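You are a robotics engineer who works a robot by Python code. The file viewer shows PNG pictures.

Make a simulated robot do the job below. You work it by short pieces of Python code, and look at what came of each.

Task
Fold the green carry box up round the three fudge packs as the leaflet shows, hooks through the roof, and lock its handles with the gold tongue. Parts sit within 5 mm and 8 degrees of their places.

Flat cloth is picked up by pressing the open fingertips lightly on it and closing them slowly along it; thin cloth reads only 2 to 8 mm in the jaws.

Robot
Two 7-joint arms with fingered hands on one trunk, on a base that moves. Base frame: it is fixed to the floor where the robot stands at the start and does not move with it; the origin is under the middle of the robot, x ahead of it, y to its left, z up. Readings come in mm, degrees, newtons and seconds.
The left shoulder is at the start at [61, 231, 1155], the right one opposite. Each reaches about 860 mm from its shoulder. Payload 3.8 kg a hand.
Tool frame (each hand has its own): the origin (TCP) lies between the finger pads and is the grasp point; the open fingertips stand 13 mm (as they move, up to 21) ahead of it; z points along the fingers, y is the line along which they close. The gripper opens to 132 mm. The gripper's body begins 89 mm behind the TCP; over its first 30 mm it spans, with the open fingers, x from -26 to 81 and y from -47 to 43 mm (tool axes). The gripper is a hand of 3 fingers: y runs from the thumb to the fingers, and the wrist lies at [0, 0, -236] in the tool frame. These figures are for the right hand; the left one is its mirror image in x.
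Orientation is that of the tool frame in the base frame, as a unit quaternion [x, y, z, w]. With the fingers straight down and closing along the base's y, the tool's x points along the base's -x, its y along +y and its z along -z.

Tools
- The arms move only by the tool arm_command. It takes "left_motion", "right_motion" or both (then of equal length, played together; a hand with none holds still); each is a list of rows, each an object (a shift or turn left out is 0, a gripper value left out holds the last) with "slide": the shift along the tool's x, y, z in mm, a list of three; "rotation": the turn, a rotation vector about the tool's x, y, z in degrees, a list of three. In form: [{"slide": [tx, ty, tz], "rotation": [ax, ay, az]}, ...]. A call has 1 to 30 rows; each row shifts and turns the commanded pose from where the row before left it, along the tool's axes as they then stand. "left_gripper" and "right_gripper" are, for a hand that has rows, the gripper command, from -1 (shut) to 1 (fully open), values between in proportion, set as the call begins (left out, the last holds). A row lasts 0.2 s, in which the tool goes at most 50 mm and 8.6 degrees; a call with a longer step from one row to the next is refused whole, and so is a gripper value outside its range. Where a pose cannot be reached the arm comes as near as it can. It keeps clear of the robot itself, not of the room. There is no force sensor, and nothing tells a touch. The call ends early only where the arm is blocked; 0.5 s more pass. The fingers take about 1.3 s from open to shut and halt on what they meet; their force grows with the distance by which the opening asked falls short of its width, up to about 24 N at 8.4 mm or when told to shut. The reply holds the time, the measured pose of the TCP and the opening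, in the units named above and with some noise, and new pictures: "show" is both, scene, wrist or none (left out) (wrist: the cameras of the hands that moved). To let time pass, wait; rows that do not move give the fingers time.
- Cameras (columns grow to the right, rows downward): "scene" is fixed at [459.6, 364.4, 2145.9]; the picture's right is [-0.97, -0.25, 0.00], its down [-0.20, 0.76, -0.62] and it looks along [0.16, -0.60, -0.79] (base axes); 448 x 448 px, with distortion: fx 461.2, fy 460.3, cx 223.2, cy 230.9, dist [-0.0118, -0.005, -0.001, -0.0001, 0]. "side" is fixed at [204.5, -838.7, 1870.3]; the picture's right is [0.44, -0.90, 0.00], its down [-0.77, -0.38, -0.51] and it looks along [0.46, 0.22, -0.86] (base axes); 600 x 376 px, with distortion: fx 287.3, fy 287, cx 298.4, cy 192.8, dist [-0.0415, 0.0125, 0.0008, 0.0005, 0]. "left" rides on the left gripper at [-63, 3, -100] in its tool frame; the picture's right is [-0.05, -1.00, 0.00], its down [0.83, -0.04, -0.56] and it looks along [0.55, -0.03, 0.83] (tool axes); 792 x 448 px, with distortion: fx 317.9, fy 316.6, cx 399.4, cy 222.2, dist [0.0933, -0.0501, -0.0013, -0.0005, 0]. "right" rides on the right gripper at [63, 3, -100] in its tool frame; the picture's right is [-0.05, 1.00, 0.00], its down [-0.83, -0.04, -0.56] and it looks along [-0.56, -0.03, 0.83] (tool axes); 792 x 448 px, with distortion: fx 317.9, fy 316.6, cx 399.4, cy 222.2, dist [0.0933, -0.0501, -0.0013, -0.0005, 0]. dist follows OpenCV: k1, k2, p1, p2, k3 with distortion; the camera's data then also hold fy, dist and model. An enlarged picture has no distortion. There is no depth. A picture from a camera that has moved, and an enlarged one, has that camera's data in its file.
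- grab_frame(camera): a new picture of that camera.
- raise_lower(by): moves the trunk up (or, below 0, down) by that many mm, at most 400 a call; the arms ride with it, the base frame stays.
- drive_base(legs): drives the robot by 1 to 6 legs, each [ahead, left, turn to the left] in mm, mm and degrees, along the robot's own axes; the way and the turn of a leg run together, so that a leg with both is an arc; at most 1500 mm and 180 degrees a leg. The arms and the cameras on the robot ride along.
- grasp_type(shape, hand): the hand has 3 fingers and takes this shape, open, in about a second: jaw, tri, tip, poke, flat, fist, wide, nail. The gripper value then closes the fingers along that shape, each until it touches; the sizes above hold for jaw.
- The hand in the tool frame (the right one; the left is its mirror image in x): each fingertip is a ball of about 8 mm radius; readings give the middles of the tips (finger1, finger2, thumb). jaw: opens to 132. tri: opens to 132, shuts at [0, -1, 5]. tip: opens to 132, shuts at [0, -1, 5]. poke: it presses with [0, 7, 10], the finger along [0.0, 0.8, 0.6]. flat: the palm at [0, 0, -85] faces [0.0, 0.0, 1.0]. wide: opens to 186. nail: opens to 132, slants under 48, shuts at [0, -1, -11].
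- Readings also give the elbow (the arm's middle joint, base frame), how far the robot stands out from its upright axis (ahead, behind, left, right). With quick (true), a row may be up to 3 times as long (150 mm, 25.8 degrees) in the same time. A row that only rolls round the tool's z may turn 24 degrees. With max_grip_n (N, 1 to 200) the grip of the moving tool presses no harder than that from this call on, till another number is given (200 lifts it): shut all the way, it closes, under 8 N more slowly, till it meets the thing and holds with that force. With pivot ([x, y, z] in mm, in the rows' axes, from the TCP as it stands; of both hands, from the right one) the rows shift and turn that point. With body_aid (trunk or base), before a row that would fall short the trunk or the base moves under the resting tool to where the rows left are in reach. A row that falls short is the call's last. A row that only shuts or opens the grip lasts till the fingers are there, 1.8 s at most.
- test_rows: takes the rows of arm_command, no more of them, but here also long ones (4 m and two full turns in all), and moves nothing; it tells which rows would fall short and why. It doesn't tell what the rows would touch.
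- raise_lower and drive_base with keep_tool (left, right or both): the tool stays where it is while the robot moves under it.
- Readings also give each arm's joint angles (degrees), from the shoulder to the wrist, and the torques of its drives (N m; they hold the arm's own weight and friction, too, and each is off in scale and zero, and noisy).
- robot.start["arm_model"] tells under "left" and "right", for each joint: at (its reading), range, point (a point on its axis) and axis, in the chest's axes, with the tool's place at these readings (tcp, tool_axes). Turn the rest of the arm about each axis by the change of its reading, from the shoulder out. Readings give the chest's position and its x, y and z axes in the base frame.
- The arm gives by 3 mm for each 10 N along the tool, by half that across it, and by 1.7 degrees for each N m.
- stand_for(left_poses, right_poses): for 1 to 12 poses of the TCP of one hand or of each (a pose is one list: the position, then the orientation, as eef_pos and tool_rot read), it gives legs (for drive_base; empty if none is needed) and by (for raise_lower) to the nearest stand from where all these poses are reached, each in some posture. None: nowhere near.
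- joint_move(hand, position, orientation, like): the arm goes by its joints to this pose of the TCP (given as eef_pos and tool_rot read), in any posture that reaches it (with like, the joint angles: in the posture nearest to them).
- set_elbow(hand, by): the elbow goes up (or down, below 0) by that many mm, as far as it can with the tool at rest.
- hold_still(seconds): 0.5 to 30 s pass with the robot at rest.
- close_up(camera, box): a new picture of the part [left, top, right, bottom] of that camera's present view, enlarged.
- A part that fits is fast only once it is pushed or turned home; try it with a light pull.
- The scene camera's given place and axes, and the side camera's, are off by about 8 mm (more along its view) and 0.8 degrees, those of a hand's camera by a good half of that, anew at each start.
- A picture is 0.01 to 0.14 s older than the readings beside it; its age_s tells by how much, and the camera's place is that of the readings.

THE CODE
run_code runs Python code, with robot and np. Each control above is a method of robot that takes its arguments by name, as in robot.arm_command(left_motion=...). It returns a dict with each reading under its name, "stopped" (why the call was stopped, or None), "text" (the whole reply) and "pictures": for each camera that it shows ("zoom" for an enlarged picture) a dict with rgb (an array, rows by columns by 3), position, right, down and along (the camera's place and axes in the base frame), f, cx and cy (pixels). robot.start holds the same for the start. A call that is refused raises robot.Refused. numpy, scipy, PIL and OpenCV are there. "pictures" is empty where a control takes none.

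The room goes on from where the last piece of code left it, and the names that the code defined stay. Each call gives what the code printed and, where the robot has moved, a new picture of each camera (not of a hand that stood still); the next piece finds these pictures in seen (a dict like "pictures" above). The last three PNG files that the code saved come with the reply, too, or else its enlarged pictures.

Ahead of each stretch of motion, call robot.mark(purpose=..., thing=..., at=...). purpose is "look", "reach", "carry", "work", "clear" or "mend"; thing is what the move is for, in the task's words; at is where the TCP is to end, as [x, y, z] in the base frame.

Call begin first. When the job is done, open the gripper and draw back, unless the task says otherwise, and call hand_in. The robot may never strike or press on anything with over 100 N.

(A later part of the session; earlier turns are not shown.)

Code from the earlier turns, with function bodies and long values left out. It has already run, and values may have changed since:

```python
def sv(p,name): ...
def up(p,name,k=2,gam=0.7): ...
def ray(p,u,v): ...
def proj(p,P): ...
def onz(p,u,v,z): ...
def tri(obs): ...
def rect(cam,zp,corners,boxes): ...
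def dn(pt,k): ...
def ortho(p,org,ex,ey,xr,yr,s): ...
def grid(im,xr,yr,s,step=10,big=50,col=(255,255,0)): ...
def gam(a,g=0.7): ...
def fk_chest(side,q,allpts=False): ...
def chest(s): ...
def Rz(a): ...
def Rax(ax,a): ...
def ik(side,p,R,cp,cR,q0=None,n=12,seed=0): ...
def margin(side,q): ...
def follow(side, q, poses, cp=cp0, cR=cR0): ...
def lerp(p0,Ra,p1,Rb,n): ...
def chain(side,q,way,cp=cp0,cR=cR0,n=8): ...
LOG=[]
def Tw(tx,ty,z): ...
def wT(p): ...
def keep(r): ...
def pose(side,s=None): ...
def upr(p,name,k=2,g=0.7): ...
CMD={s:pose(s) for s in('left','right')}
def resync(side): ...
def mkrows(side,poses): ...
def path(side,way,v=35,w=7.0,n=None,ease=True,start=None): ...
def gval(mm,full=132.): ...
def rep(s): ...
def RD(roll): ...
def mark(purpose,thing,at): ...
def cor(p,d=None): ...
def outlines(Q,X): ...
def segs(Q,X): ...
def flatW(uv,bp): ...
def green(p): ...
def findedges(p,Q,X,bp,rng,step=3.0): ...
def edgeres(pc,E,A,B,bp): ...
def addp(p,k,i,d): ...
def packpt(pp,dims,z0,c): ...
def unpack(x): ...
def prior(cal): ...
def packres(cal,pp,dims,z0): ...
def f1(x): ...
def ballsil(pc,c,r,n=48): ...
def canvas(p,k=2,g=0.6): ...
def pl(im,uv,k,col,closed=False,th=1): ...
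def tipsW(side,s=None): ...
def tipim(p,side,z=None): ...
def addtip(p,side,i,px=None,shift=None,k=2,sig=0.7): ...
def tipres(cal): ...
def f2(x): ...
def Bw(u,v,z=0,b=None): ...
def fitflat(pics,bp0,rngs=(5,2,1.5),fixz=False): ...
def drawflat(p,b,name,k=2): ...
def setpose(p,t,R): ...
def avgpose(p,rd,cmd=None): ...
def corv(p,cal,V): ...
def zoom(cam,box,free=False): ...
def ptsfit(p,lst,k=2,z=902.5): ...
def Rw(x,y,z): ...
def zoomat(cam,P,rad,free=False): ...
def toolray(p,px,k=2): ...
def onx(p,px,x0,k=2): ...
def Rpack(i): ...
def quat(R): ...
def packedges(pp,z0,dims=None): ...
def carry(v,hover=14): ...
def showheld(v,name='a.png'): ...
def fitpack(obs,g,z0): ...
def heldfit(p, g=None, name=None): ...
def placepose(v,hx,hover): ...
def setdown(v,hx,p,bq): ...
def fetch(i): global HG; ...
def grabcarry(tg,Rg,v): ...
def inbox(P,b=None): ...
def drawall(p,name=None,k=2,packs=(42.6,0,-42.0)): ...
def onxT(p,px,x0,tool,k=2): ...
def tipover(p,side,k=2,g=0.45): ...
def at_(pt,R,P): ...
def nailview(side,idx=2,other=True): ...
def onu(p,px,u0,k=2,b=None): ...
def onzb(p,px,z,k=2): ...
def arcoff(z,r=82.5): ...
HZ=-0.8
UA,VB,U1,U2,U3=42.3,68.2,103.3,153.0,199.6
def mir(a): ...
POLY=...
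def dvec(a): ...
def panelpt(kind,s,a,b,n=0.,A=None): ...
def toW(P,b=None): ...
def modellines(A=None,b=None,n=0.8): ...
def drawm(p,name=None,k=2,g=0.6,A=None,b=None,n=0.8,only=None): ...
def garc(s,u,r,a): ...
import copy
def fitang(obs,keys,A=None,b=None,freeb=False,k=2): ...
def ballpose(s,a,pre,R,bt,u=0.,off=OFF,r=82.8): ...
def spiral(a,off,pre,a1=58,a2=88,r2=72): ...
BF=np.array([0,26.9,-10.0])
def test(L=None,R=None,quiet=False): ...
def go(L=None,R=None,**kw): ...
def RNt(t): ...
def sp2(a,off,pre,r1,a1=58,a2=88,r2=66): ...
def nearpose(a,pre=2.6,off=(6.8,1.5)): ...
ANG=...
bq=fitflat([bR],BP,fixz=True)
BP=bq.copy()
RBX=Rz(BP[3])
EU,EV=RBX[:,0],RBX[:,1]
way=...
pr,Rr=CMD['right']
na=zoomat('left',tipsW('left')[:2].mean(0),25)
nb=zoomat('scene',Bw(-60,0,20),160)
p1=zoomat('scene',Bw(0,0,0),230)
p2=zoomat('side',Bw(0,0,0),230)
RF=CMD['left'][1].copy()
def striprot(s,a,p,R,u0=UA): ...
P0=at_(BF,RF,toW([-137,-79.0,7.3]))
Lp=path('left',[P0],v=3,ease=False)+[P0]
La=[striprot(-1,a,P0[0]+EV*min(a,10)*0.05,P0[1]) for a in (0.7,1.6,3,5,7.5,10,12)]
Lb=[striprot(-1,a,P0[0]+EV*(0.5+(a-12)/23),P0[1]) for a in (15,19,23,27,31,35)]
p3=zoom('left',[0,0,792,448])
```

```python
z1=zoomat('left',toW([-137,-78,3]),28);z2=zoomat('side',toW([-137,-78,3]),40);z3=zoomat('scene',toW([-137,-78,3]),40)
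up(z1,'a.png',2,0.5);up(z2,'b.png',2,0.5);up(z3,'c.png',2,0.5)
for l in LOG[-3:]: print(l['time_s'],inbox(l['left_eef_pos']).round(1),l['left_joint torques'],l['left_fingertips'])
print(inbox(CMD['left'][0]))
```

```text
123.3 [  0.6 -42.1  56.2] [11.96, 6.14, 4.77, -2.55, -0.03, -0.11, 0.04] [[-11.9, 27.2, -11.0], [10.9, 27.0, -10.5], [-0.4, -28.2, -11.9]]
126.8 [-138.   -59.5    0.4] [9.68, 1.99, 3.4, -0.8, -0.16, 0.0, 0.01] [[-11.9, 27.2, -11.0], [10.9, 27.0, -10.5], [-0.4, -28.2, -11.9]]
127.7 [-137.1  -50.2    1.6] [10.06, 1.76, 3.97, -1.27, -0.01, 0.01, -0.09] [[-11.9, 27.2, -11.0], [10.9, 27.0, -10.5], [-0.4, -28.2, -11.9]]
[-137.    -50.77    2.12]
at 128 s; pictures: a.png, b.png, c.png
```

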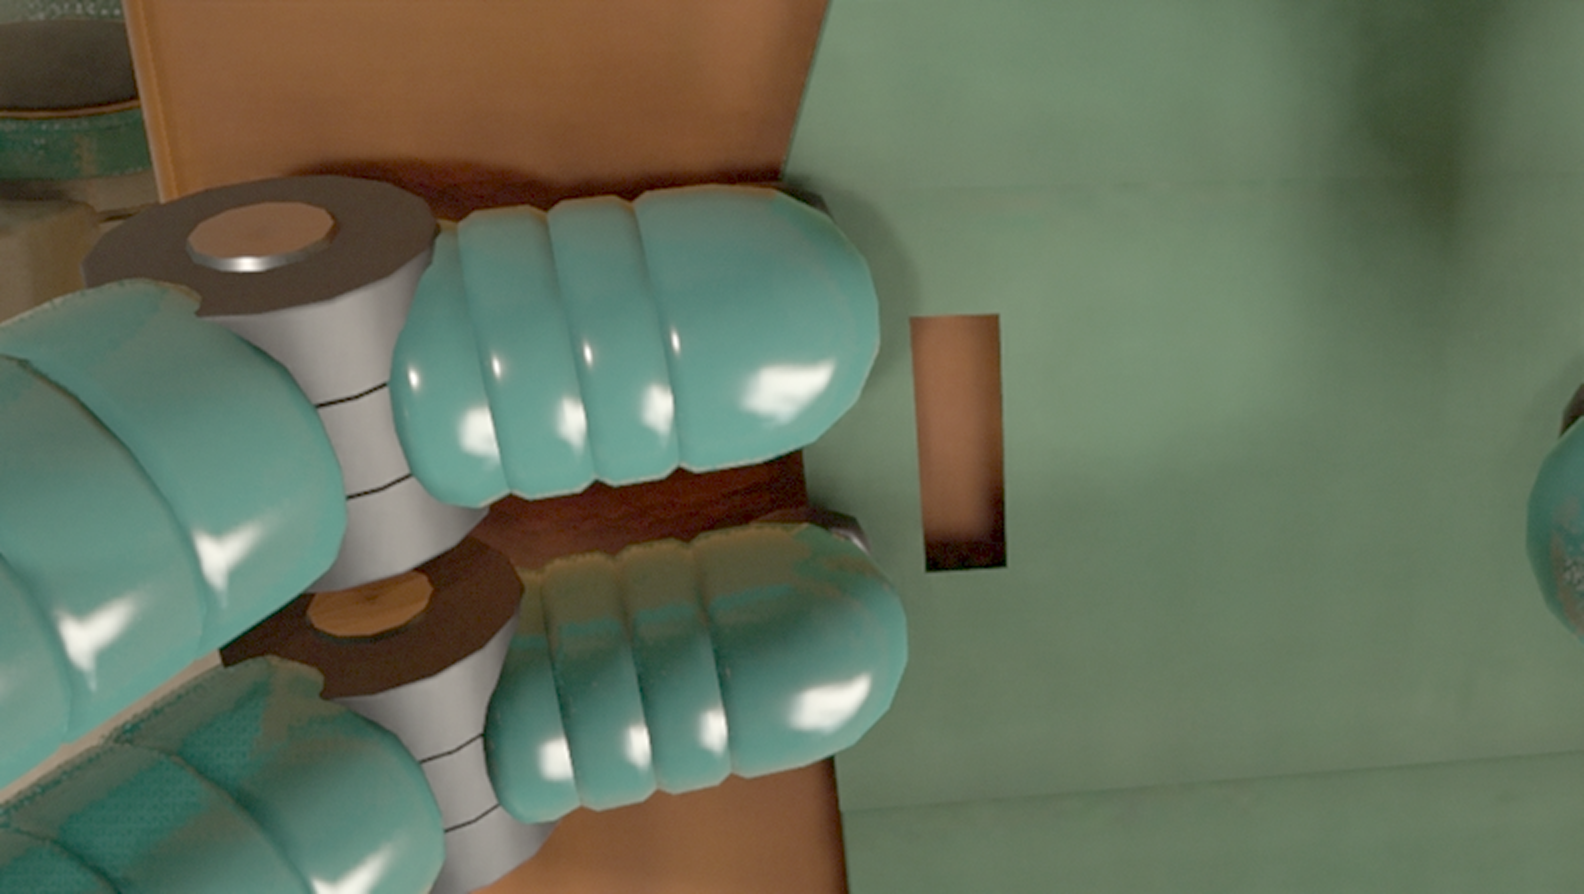

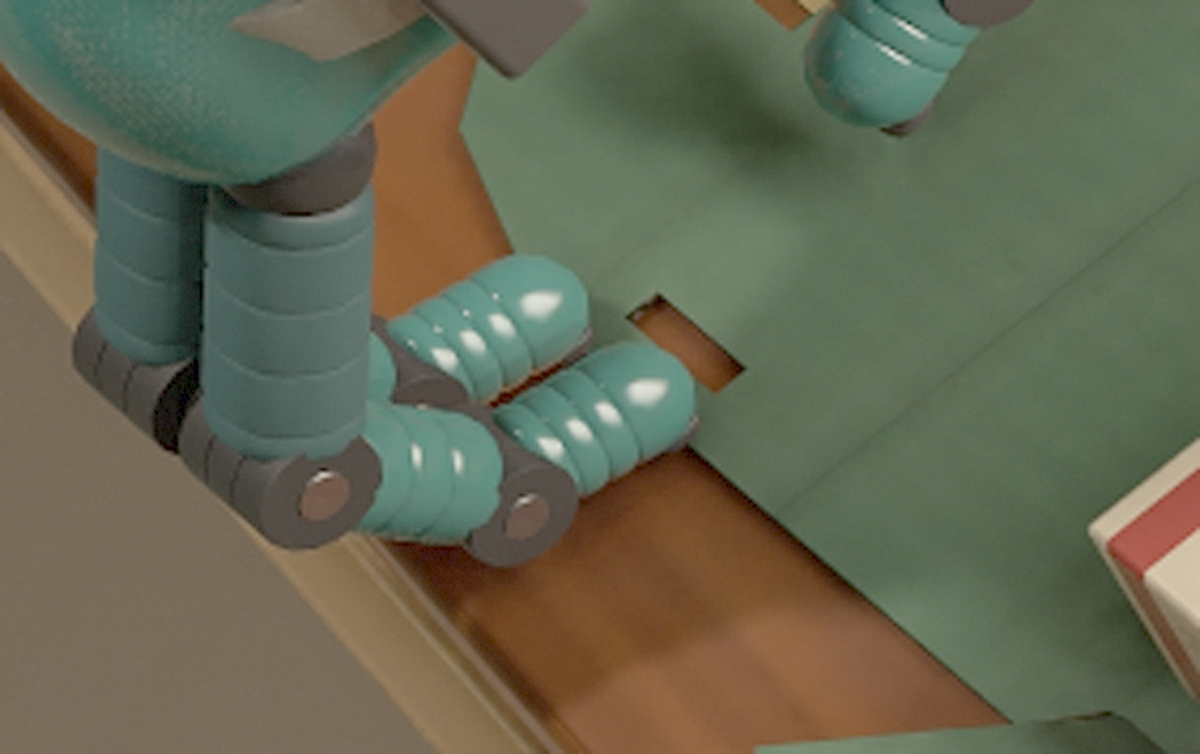

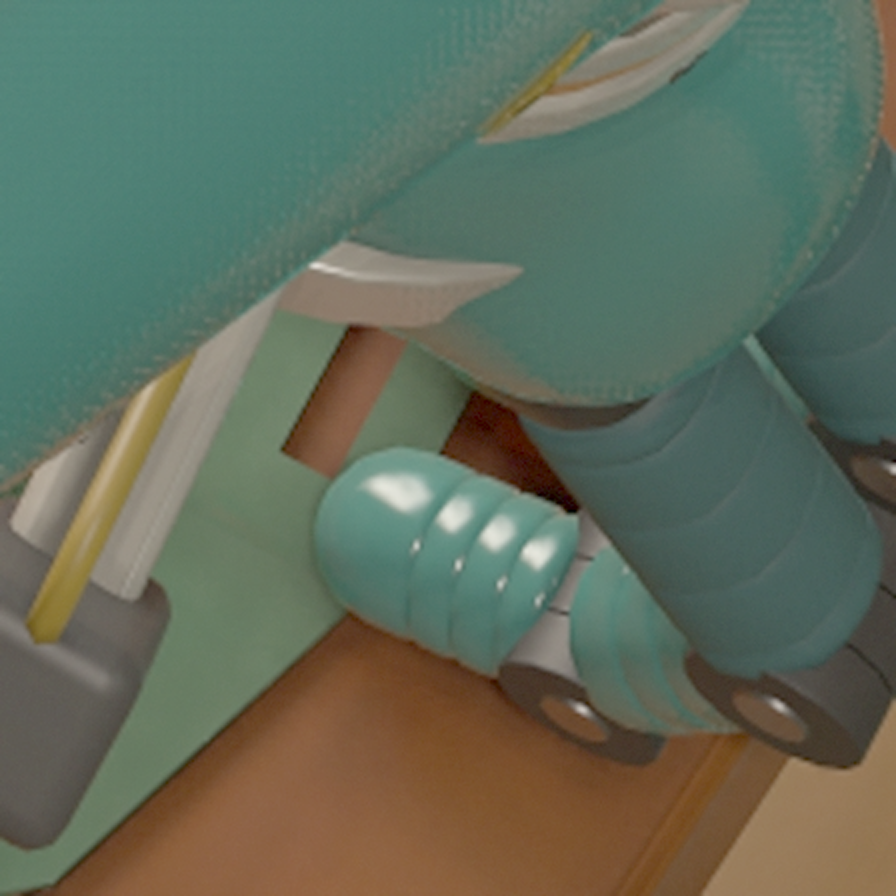

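```python
p3=zoom('left',[100,0,792,400])
b_=fitflat([p3],BP,(4,2,1.5))
print('card offset as seen from hand',inbox(b_[:3]).round(2),b_[3]-BP[3])
print('local', inbox(toW([-137,-77.8,0],b_)).round(2))
print('pose used',inbox(cor(p3)['position']).round(2))
# past gable work
for l in LOG[-22:]:
    t=inbox(tipsW('left',l));print(l['time_s'],t[2].round(1),((t[0]+t[1])/2).round(1),l['left_joint torques'])
```

```text
fit [ 607.59 -226.53  903.19 -103.64] T [114.63  59.   903.19] n [186] rms 0.57
card offset as seen from hand [-0.63  0.3   0.49] -0.1928898194174593
local [-137.89  -77.04    0.49]
pose used [-199.16  -68.47  101.35]
81.4 [-215.3   93.9  121. ] [-219.9  -55.8  118.6] [10.61, -0.88, 4.38, -2.69, 0.1, -0.03, 0.01]
82.5 [-215.3   93.8  121.2] [-219.8  -55.9  118.8] [9.58, -1.52, 4.08, -3.0, 0.04, -0.08, 0.02]
83.8 [-215.4   93.7  121.1] [-219.9  -56.1  118.7] [10.31, -1.79, 4.51, -3.04, 0.09, -0.08, -0.02]
87.3 [-215.3   93.7  121.3] [-219.8  -56.   118.9] [9.84, -2.14, 4.15, -3.18, -0.01, -0.07, -0.02]
88.2 [-215.4   93.7  121.2] [-219.9  -56.1  118.8] [9.72, -1.67, 4.73, -2.65, 0.08, -0.07, 0.04]
91.3 [  2.7 184.3  42.3] [  1.1 123.3  40.6] [16.06, 7.3, 4.16, -3.15, 0.01, -0.24, 0.02]
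92.9 [  3.  176.4   5. ] [  1.  121.6   9.7] [15.84, 6.42, 3.31, -1.89, 0.27, -0.07, -0.05]
94.2 [  2.4 168.8   6.6] [  0.4 113.5  11.5] [14.24, 6.53, 3.25, -1.24, 0.65, 0.44, -0.03]
95.7 [  1.5 159.9  19.2] [ -0.9 106.9  23.6] [16.02, 7.42, 4.04, -3.59, 0.09, 0.0, -0.01]
98.4 [  0.1 161.8  20.2] [ -1.1 106.8  23.6] [15.74, 7.96, 3.89, -2.96, 0.15, -0.05, 0.01]
99.7 [  3.  167.4   6.8] [  1.9 112.5  10.3] [15.64, 7.4, 3.71, -2.67, 0.09, -0.07, 0.02]
101.0 [  3.9 163.7   6.6] [  2.3 107.1  11.1] [14.42, 6.08, 4.0, -1.68, 0.81, 0.41, -0.02]
102.3 [  2.9 158.5  19.5] [  1.4 103.5  24.7] [15.76, 6.73, 4.41, -2.51, 0.85, 0.48, -0.04]
104.8 [  2.9 130.1  69. ] [ 1.4 75.2 74.3] [15.69, 7.88, 4.5, -3.42, 0.27, 0.16, -0.02]
106.9 [  1.2 166.3   6.4] [  0.7 111.3  11.9] [15.85, 8.87, 3.95, -2.83, 0.07, -0.1, -0.01]
109.5 [  0.7 145.3  44.5] [ 0.3 90.3 49.9] [14.66, 6.75, 4.34, -1.65, 0.78, 0.64, 0.04]
113.0 [-1.6 71.2 71.6] [-1.9 16.5 76.6] [14.35, 8.03, 4.55, -2.76, 0.27, 0.05, -0.05]
116.1 [  -2.4 -105.2   47.8] [  -2.5 -159.2   34.1] [8.94, 7.94, 3.08, -2.53, 0.06, 0.01, -0.08]
119.4 [ -0.8 -87.3  41.6] [  -1.1 -143.1   39.9] [11.42, 6.56, 3.74, -2.67, -0.16, 0.12, 0.03]
123.3 [  0.3 -13.9  68.1] [  0.  -69.2  66.9] [11.96, 6.14, 4.77, -2.55, -0.03, -0.11, 0.04]
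126.8 [-138.4  -33.8   17. ] [-138.5  -88.     6.3] [9.68, 1.99, 3.4, -0.8, -0.16, 0.0, 0.01]
127.7 [-137.5  -24.5   18.2] [-137.6  -78.8    7.5] [10.06, 1.76, 3.97, -1.27, -0.01, 0.01, -0.09]
at 128 s; pictures: 251_zoom.png
```

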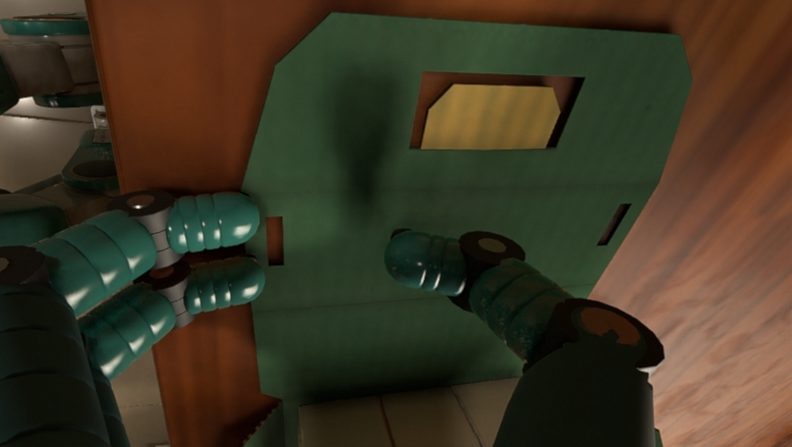

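```python
W=[at_(BF,RF,toW(x)) for x in ([-137,-83,7.4],[-137,-86.5,6.6],[-137,-87,4.8])]
P0=at_(BF,RF,toW([-137,-80.0,4.8]))
Lp=W+[W[-1]]+[at_(BF,RF,toW([-137,v,4.8])) for v in (-85,-83,-81.5,-80)]+[P0]
mark('mend','left wall of the green carry box',P0[0])
r=go(L=Lp)
print(inbox(tipsW('left')).round(1))
z1=zoomat('left',toW([-137,-78,3]),28);z2=zoomat('side',toW([-137,-78,3]),40)
up(z1,'a.png',2,0.5);up(z2,'b.png',2,0.5)
p3=zoom('left',[100,0,792,400]);drawm(p3,'c.png',2)
b_=fitflat([p3],BP,(4,2,1.5));print('local', inbox(toW([-137,-77.8,0],b_)).round(2),b_[3]-BP[3])
```

```text
left t 129.9 T [ 48.6 190.5 902.6] err [-1.   0.8  0.3] roterr [-0.1  0.1 -0. ] w 38.9 tips [[-12.1, 28.2, -10.7], [11.6, 27.2, -11.2], [-0.4, -28.2, -11.9]]
   q [135.7, 58.1, -111.7, 141.2, -94.9, 59.6, 109.8] tau [10.56, 2.61, 3.64, -1.72, -0.41, 0.46, 0.0] chest [253.5, -107.5, 1128.7]
[[-150.   -82.3    5.6]
 [-126.3  -81.4    6.3]
 [-138.3  -26.9   16.5]]
fit [ 607.4  -226.77  902.87 -103.93] T [114.52  58.72 902.87] n [193] rms 0.39
local [-137.99  -76.5     0.17] -0.47412961177974466
at 130 s; pictures: scene, side, a.png, b.png, c.png
```

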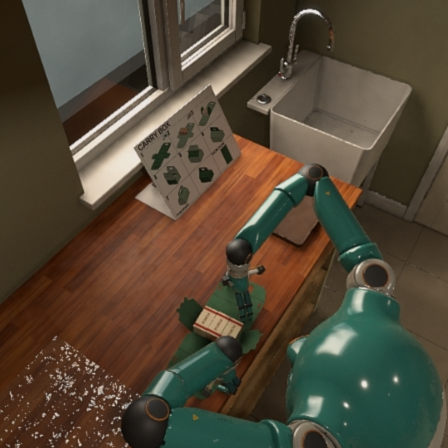

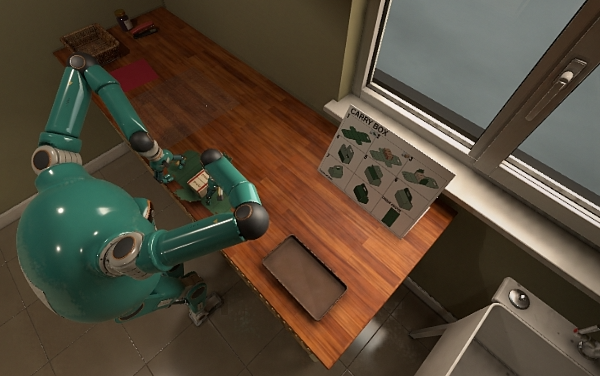

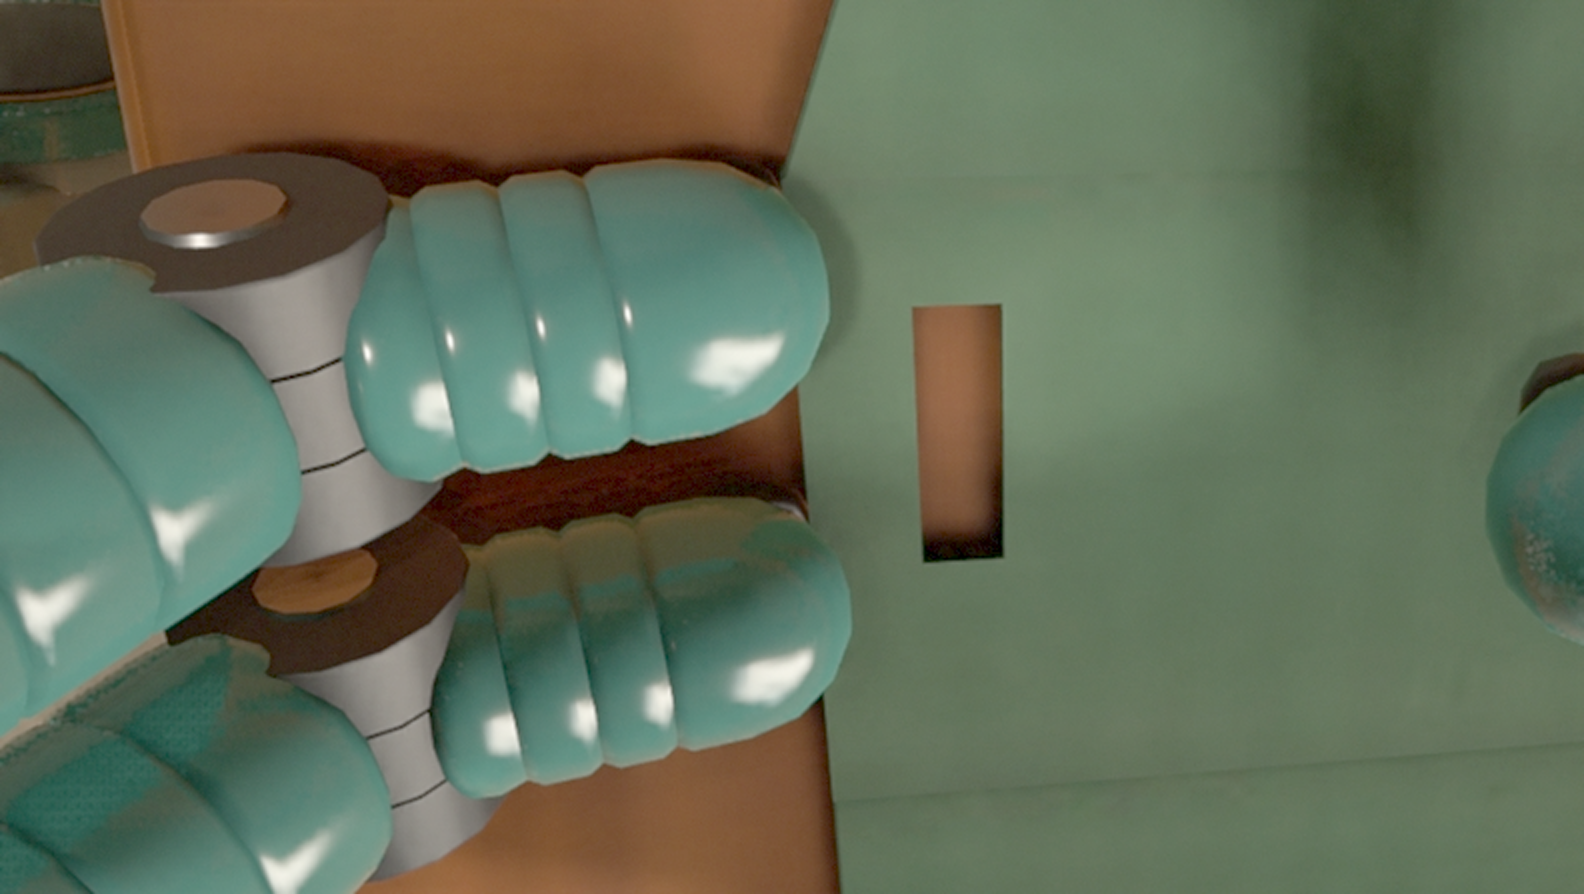

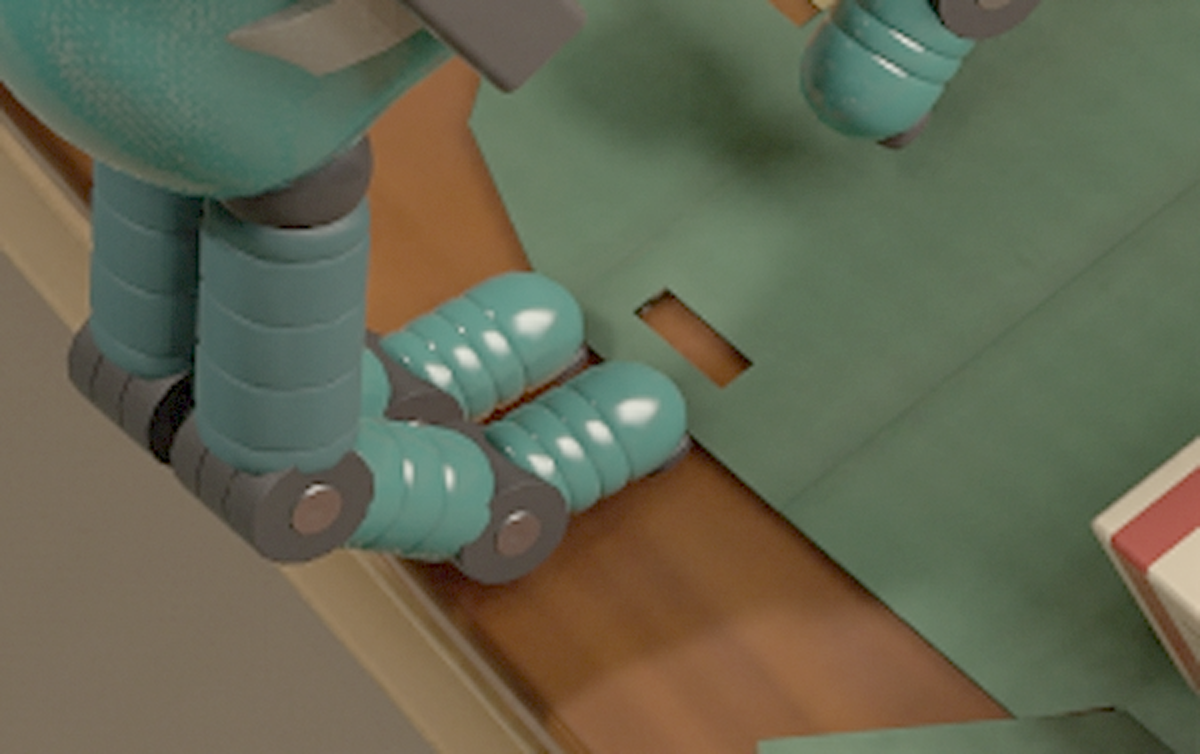

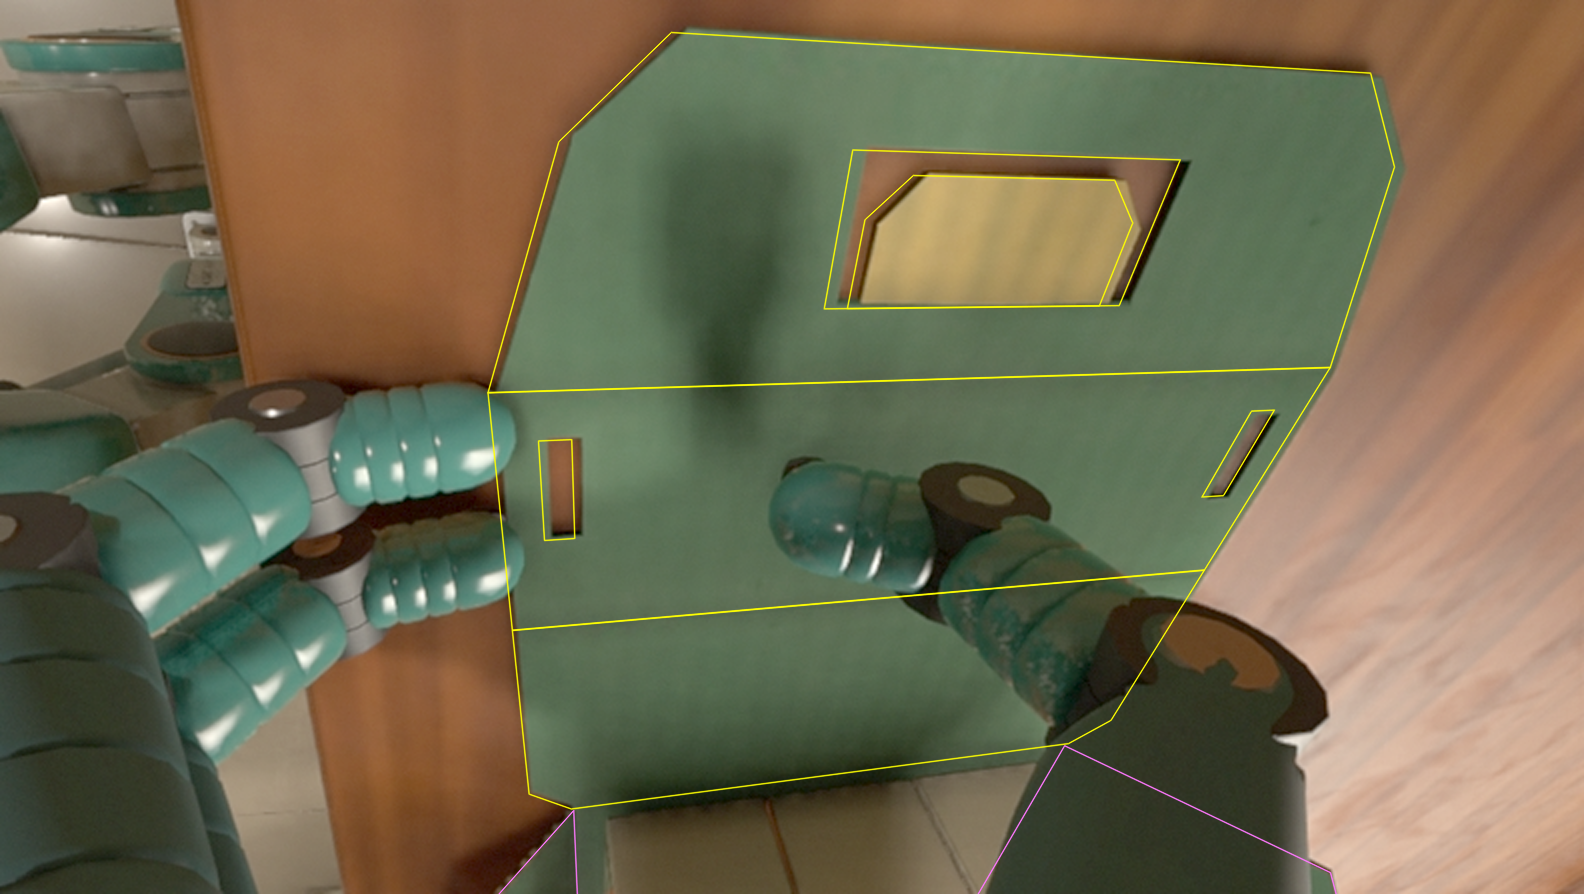

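```python
P1=at_(BF,RF,toW([-137,-78.6,5.0]))
La=[P1]+[striprot(-1,a,P1[0]+EV*min(a,10)*0.08,P1[1]) for a in (0.7,1.6,3,5,7.5,10,12)]
mark('work','left wall of the green carry box',La[-1][0])
r=go(L=La)
print(inbox(tipsW('left')).round(1))
z1=zoomat('left',toW([-137,-78,3])+[0,0,19],28);z2=zoomat('side',toW([-137,-40,10]),110)
up(z1,'a.png',2,0.5);up(z2,'b.png',2,0.5)
A_=copy.deepcopy(ANG)
for k_ in 'wrh': A_[k_][-1]=12.
p3=zoom('left',[100,0,792,400]);drawm(p3,'c.png',2,A=A_)
```

```text
left t 132.0 T [ 51.2 187.8 920.5] err [-0.9  0.1 -1.7] roterr [-0.6 -0.1 -0.1] w 37.7 tips [[-11.5, 26.0, -10.8], [10.9, 26.5, -11.0], [-0.2, -28.4, -11.2]]
   q [139.7, 48.4, -110.2, 135.0, -84.0, 68.0, 107.5] tau [10.62, 4.67, 3.09, -1.56, -0.11, 0.12, -0.02] chest [252.7, -105.6, 1130.0]
[[-145.   -77.9   26.1]
 [-123.   -78.5   21.7]
 [-131.9  -24.4   33.5]]
at 132 s; pictures: scene, left, side, a.png, b.png, c.png
```

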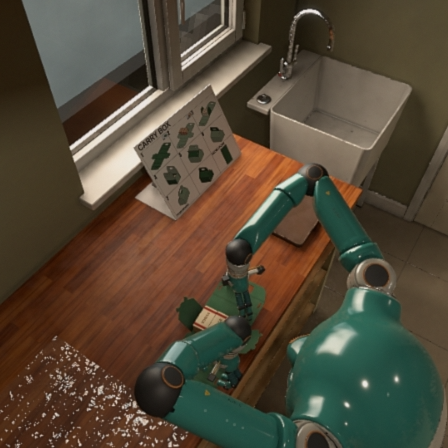

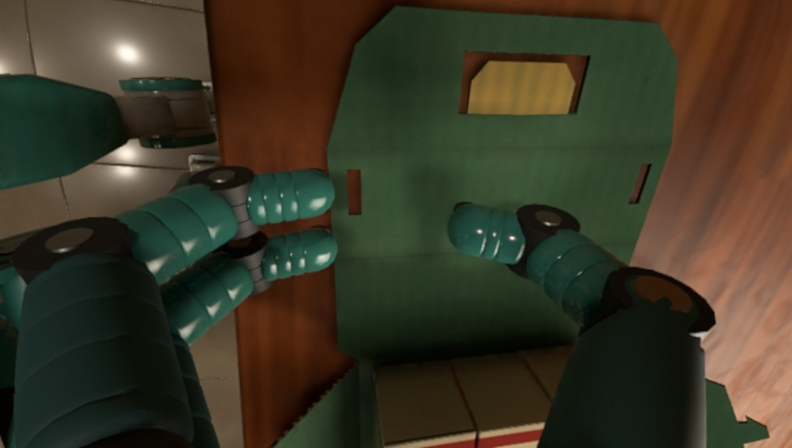

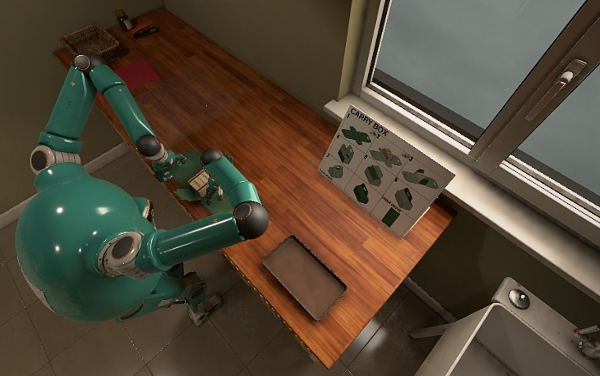

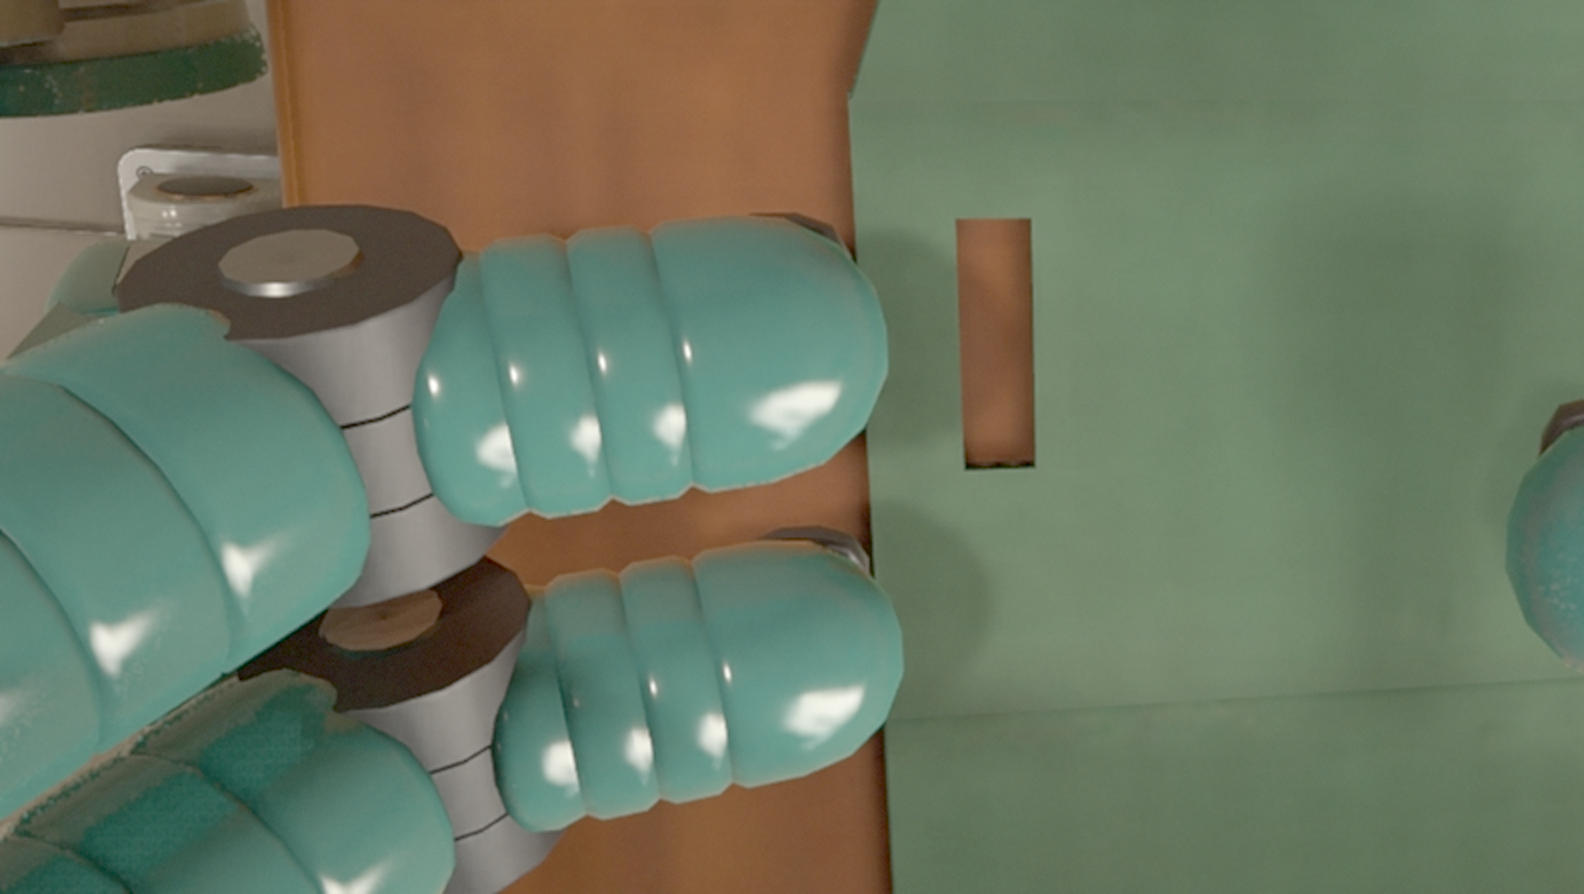

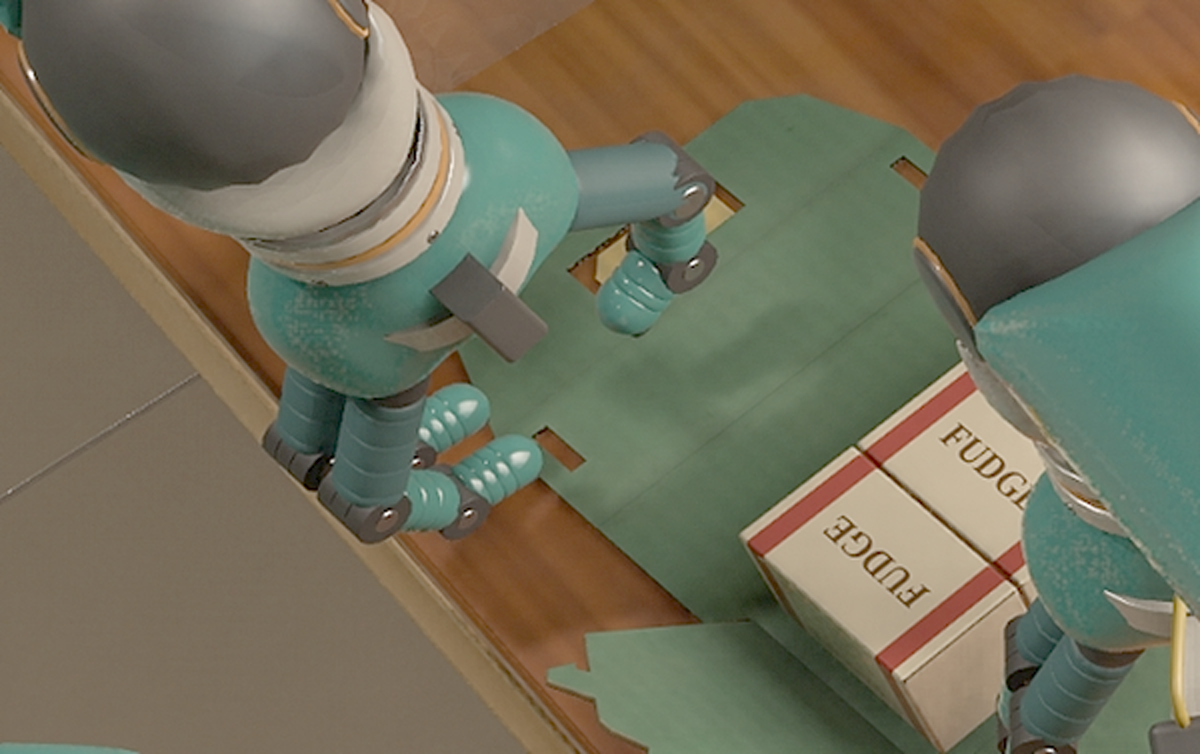

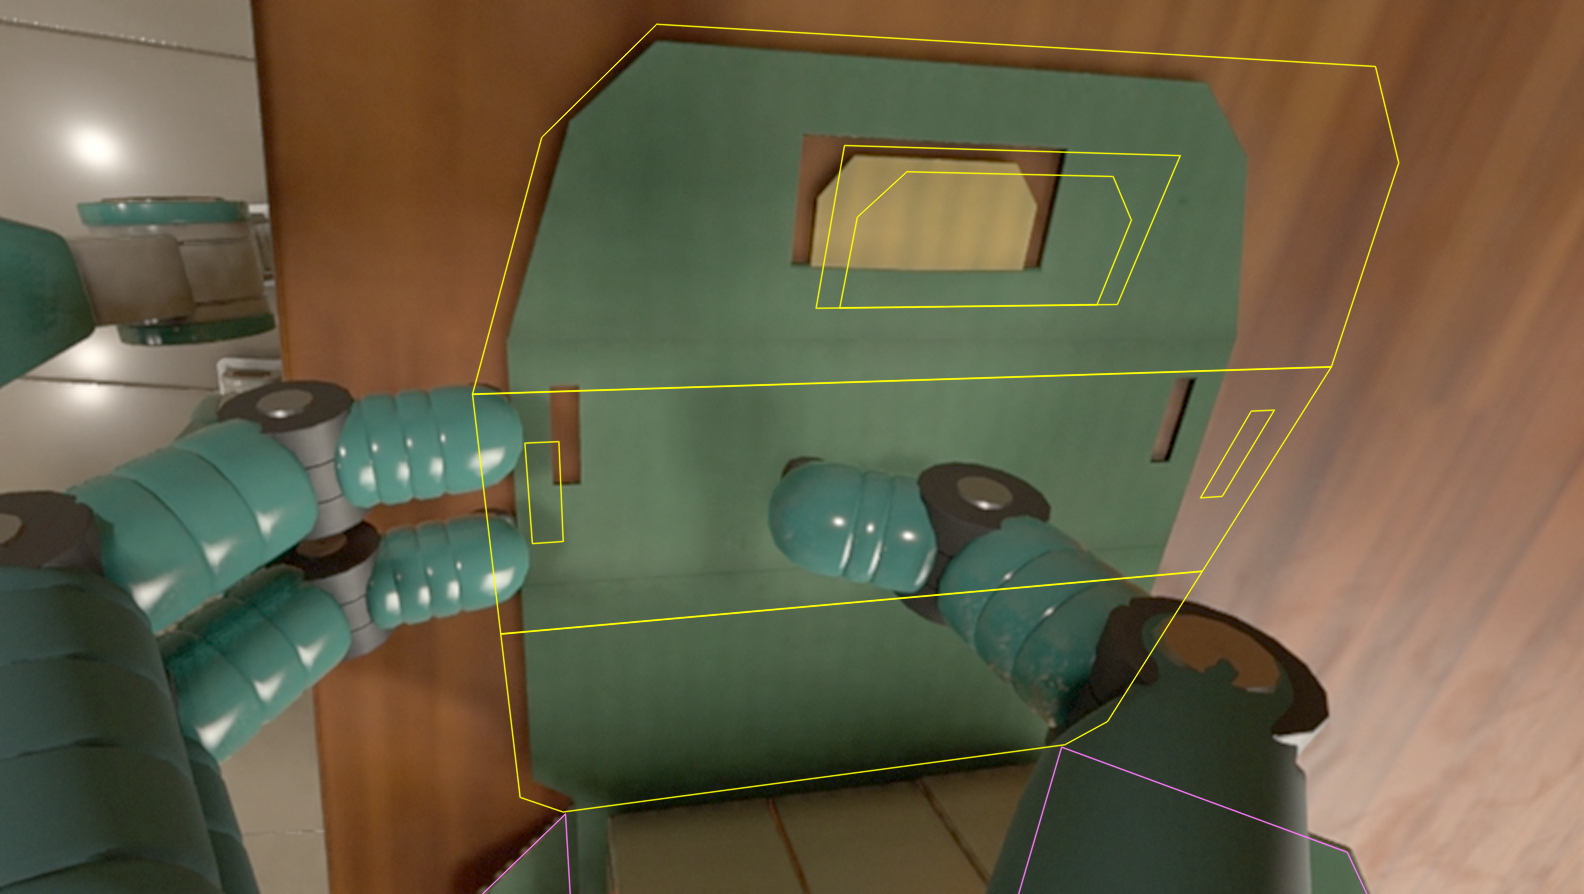

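```python
ps=zoomat('scene',Bw(0,0,0),230);pd=zoomat('side',Bw(0,0,0),230);pr=zoom('right',[0,0,792,448]);p3=zoom('left',[100,0,792,400],True)
b1=fitflat([ps,pd],BP,(5,2,1.5),True);print(inbox(b1[:3]).round(1),b1[3]-BP[3])
b2=fitflat([pr],b1,(4,2,1.5));print(inbox(b2[:3]).round(1),b2[3]-BP[3])
b3=fitflat([p3],b1,(4,2,1.5));print(inbox(b3[:3]).round(1),b3[3]-BP[3])
drawm(p3,'c.png',2,b=b1);drawm(pr,'b.png',2,b=b1);drawm(pd,'a.png',2,b=b1)
```

```text
fit [ 609.64 -226.72  902.7  -104.5 ] T [116.62  59.49 902.7 ] n [172, 96] rms 0.21
[-0.9  2.3  0. ] -1.0466568732439043
fit [ 609.52 -227.74  903.61 -104.56] T [116.85  58.48 903.61] n [211] rms 0.57
[0.1 2.5 0.9] -1.1081161105431931
fit [ 609.66 -226.93  902.07 -104.45] T [116.71  59.3  902.07] n [189] rms 0.28
[-0.7  2.4 -0.6] -0.9962751409952091
at 132 s; pictures: c.png, b.png, a.png
```

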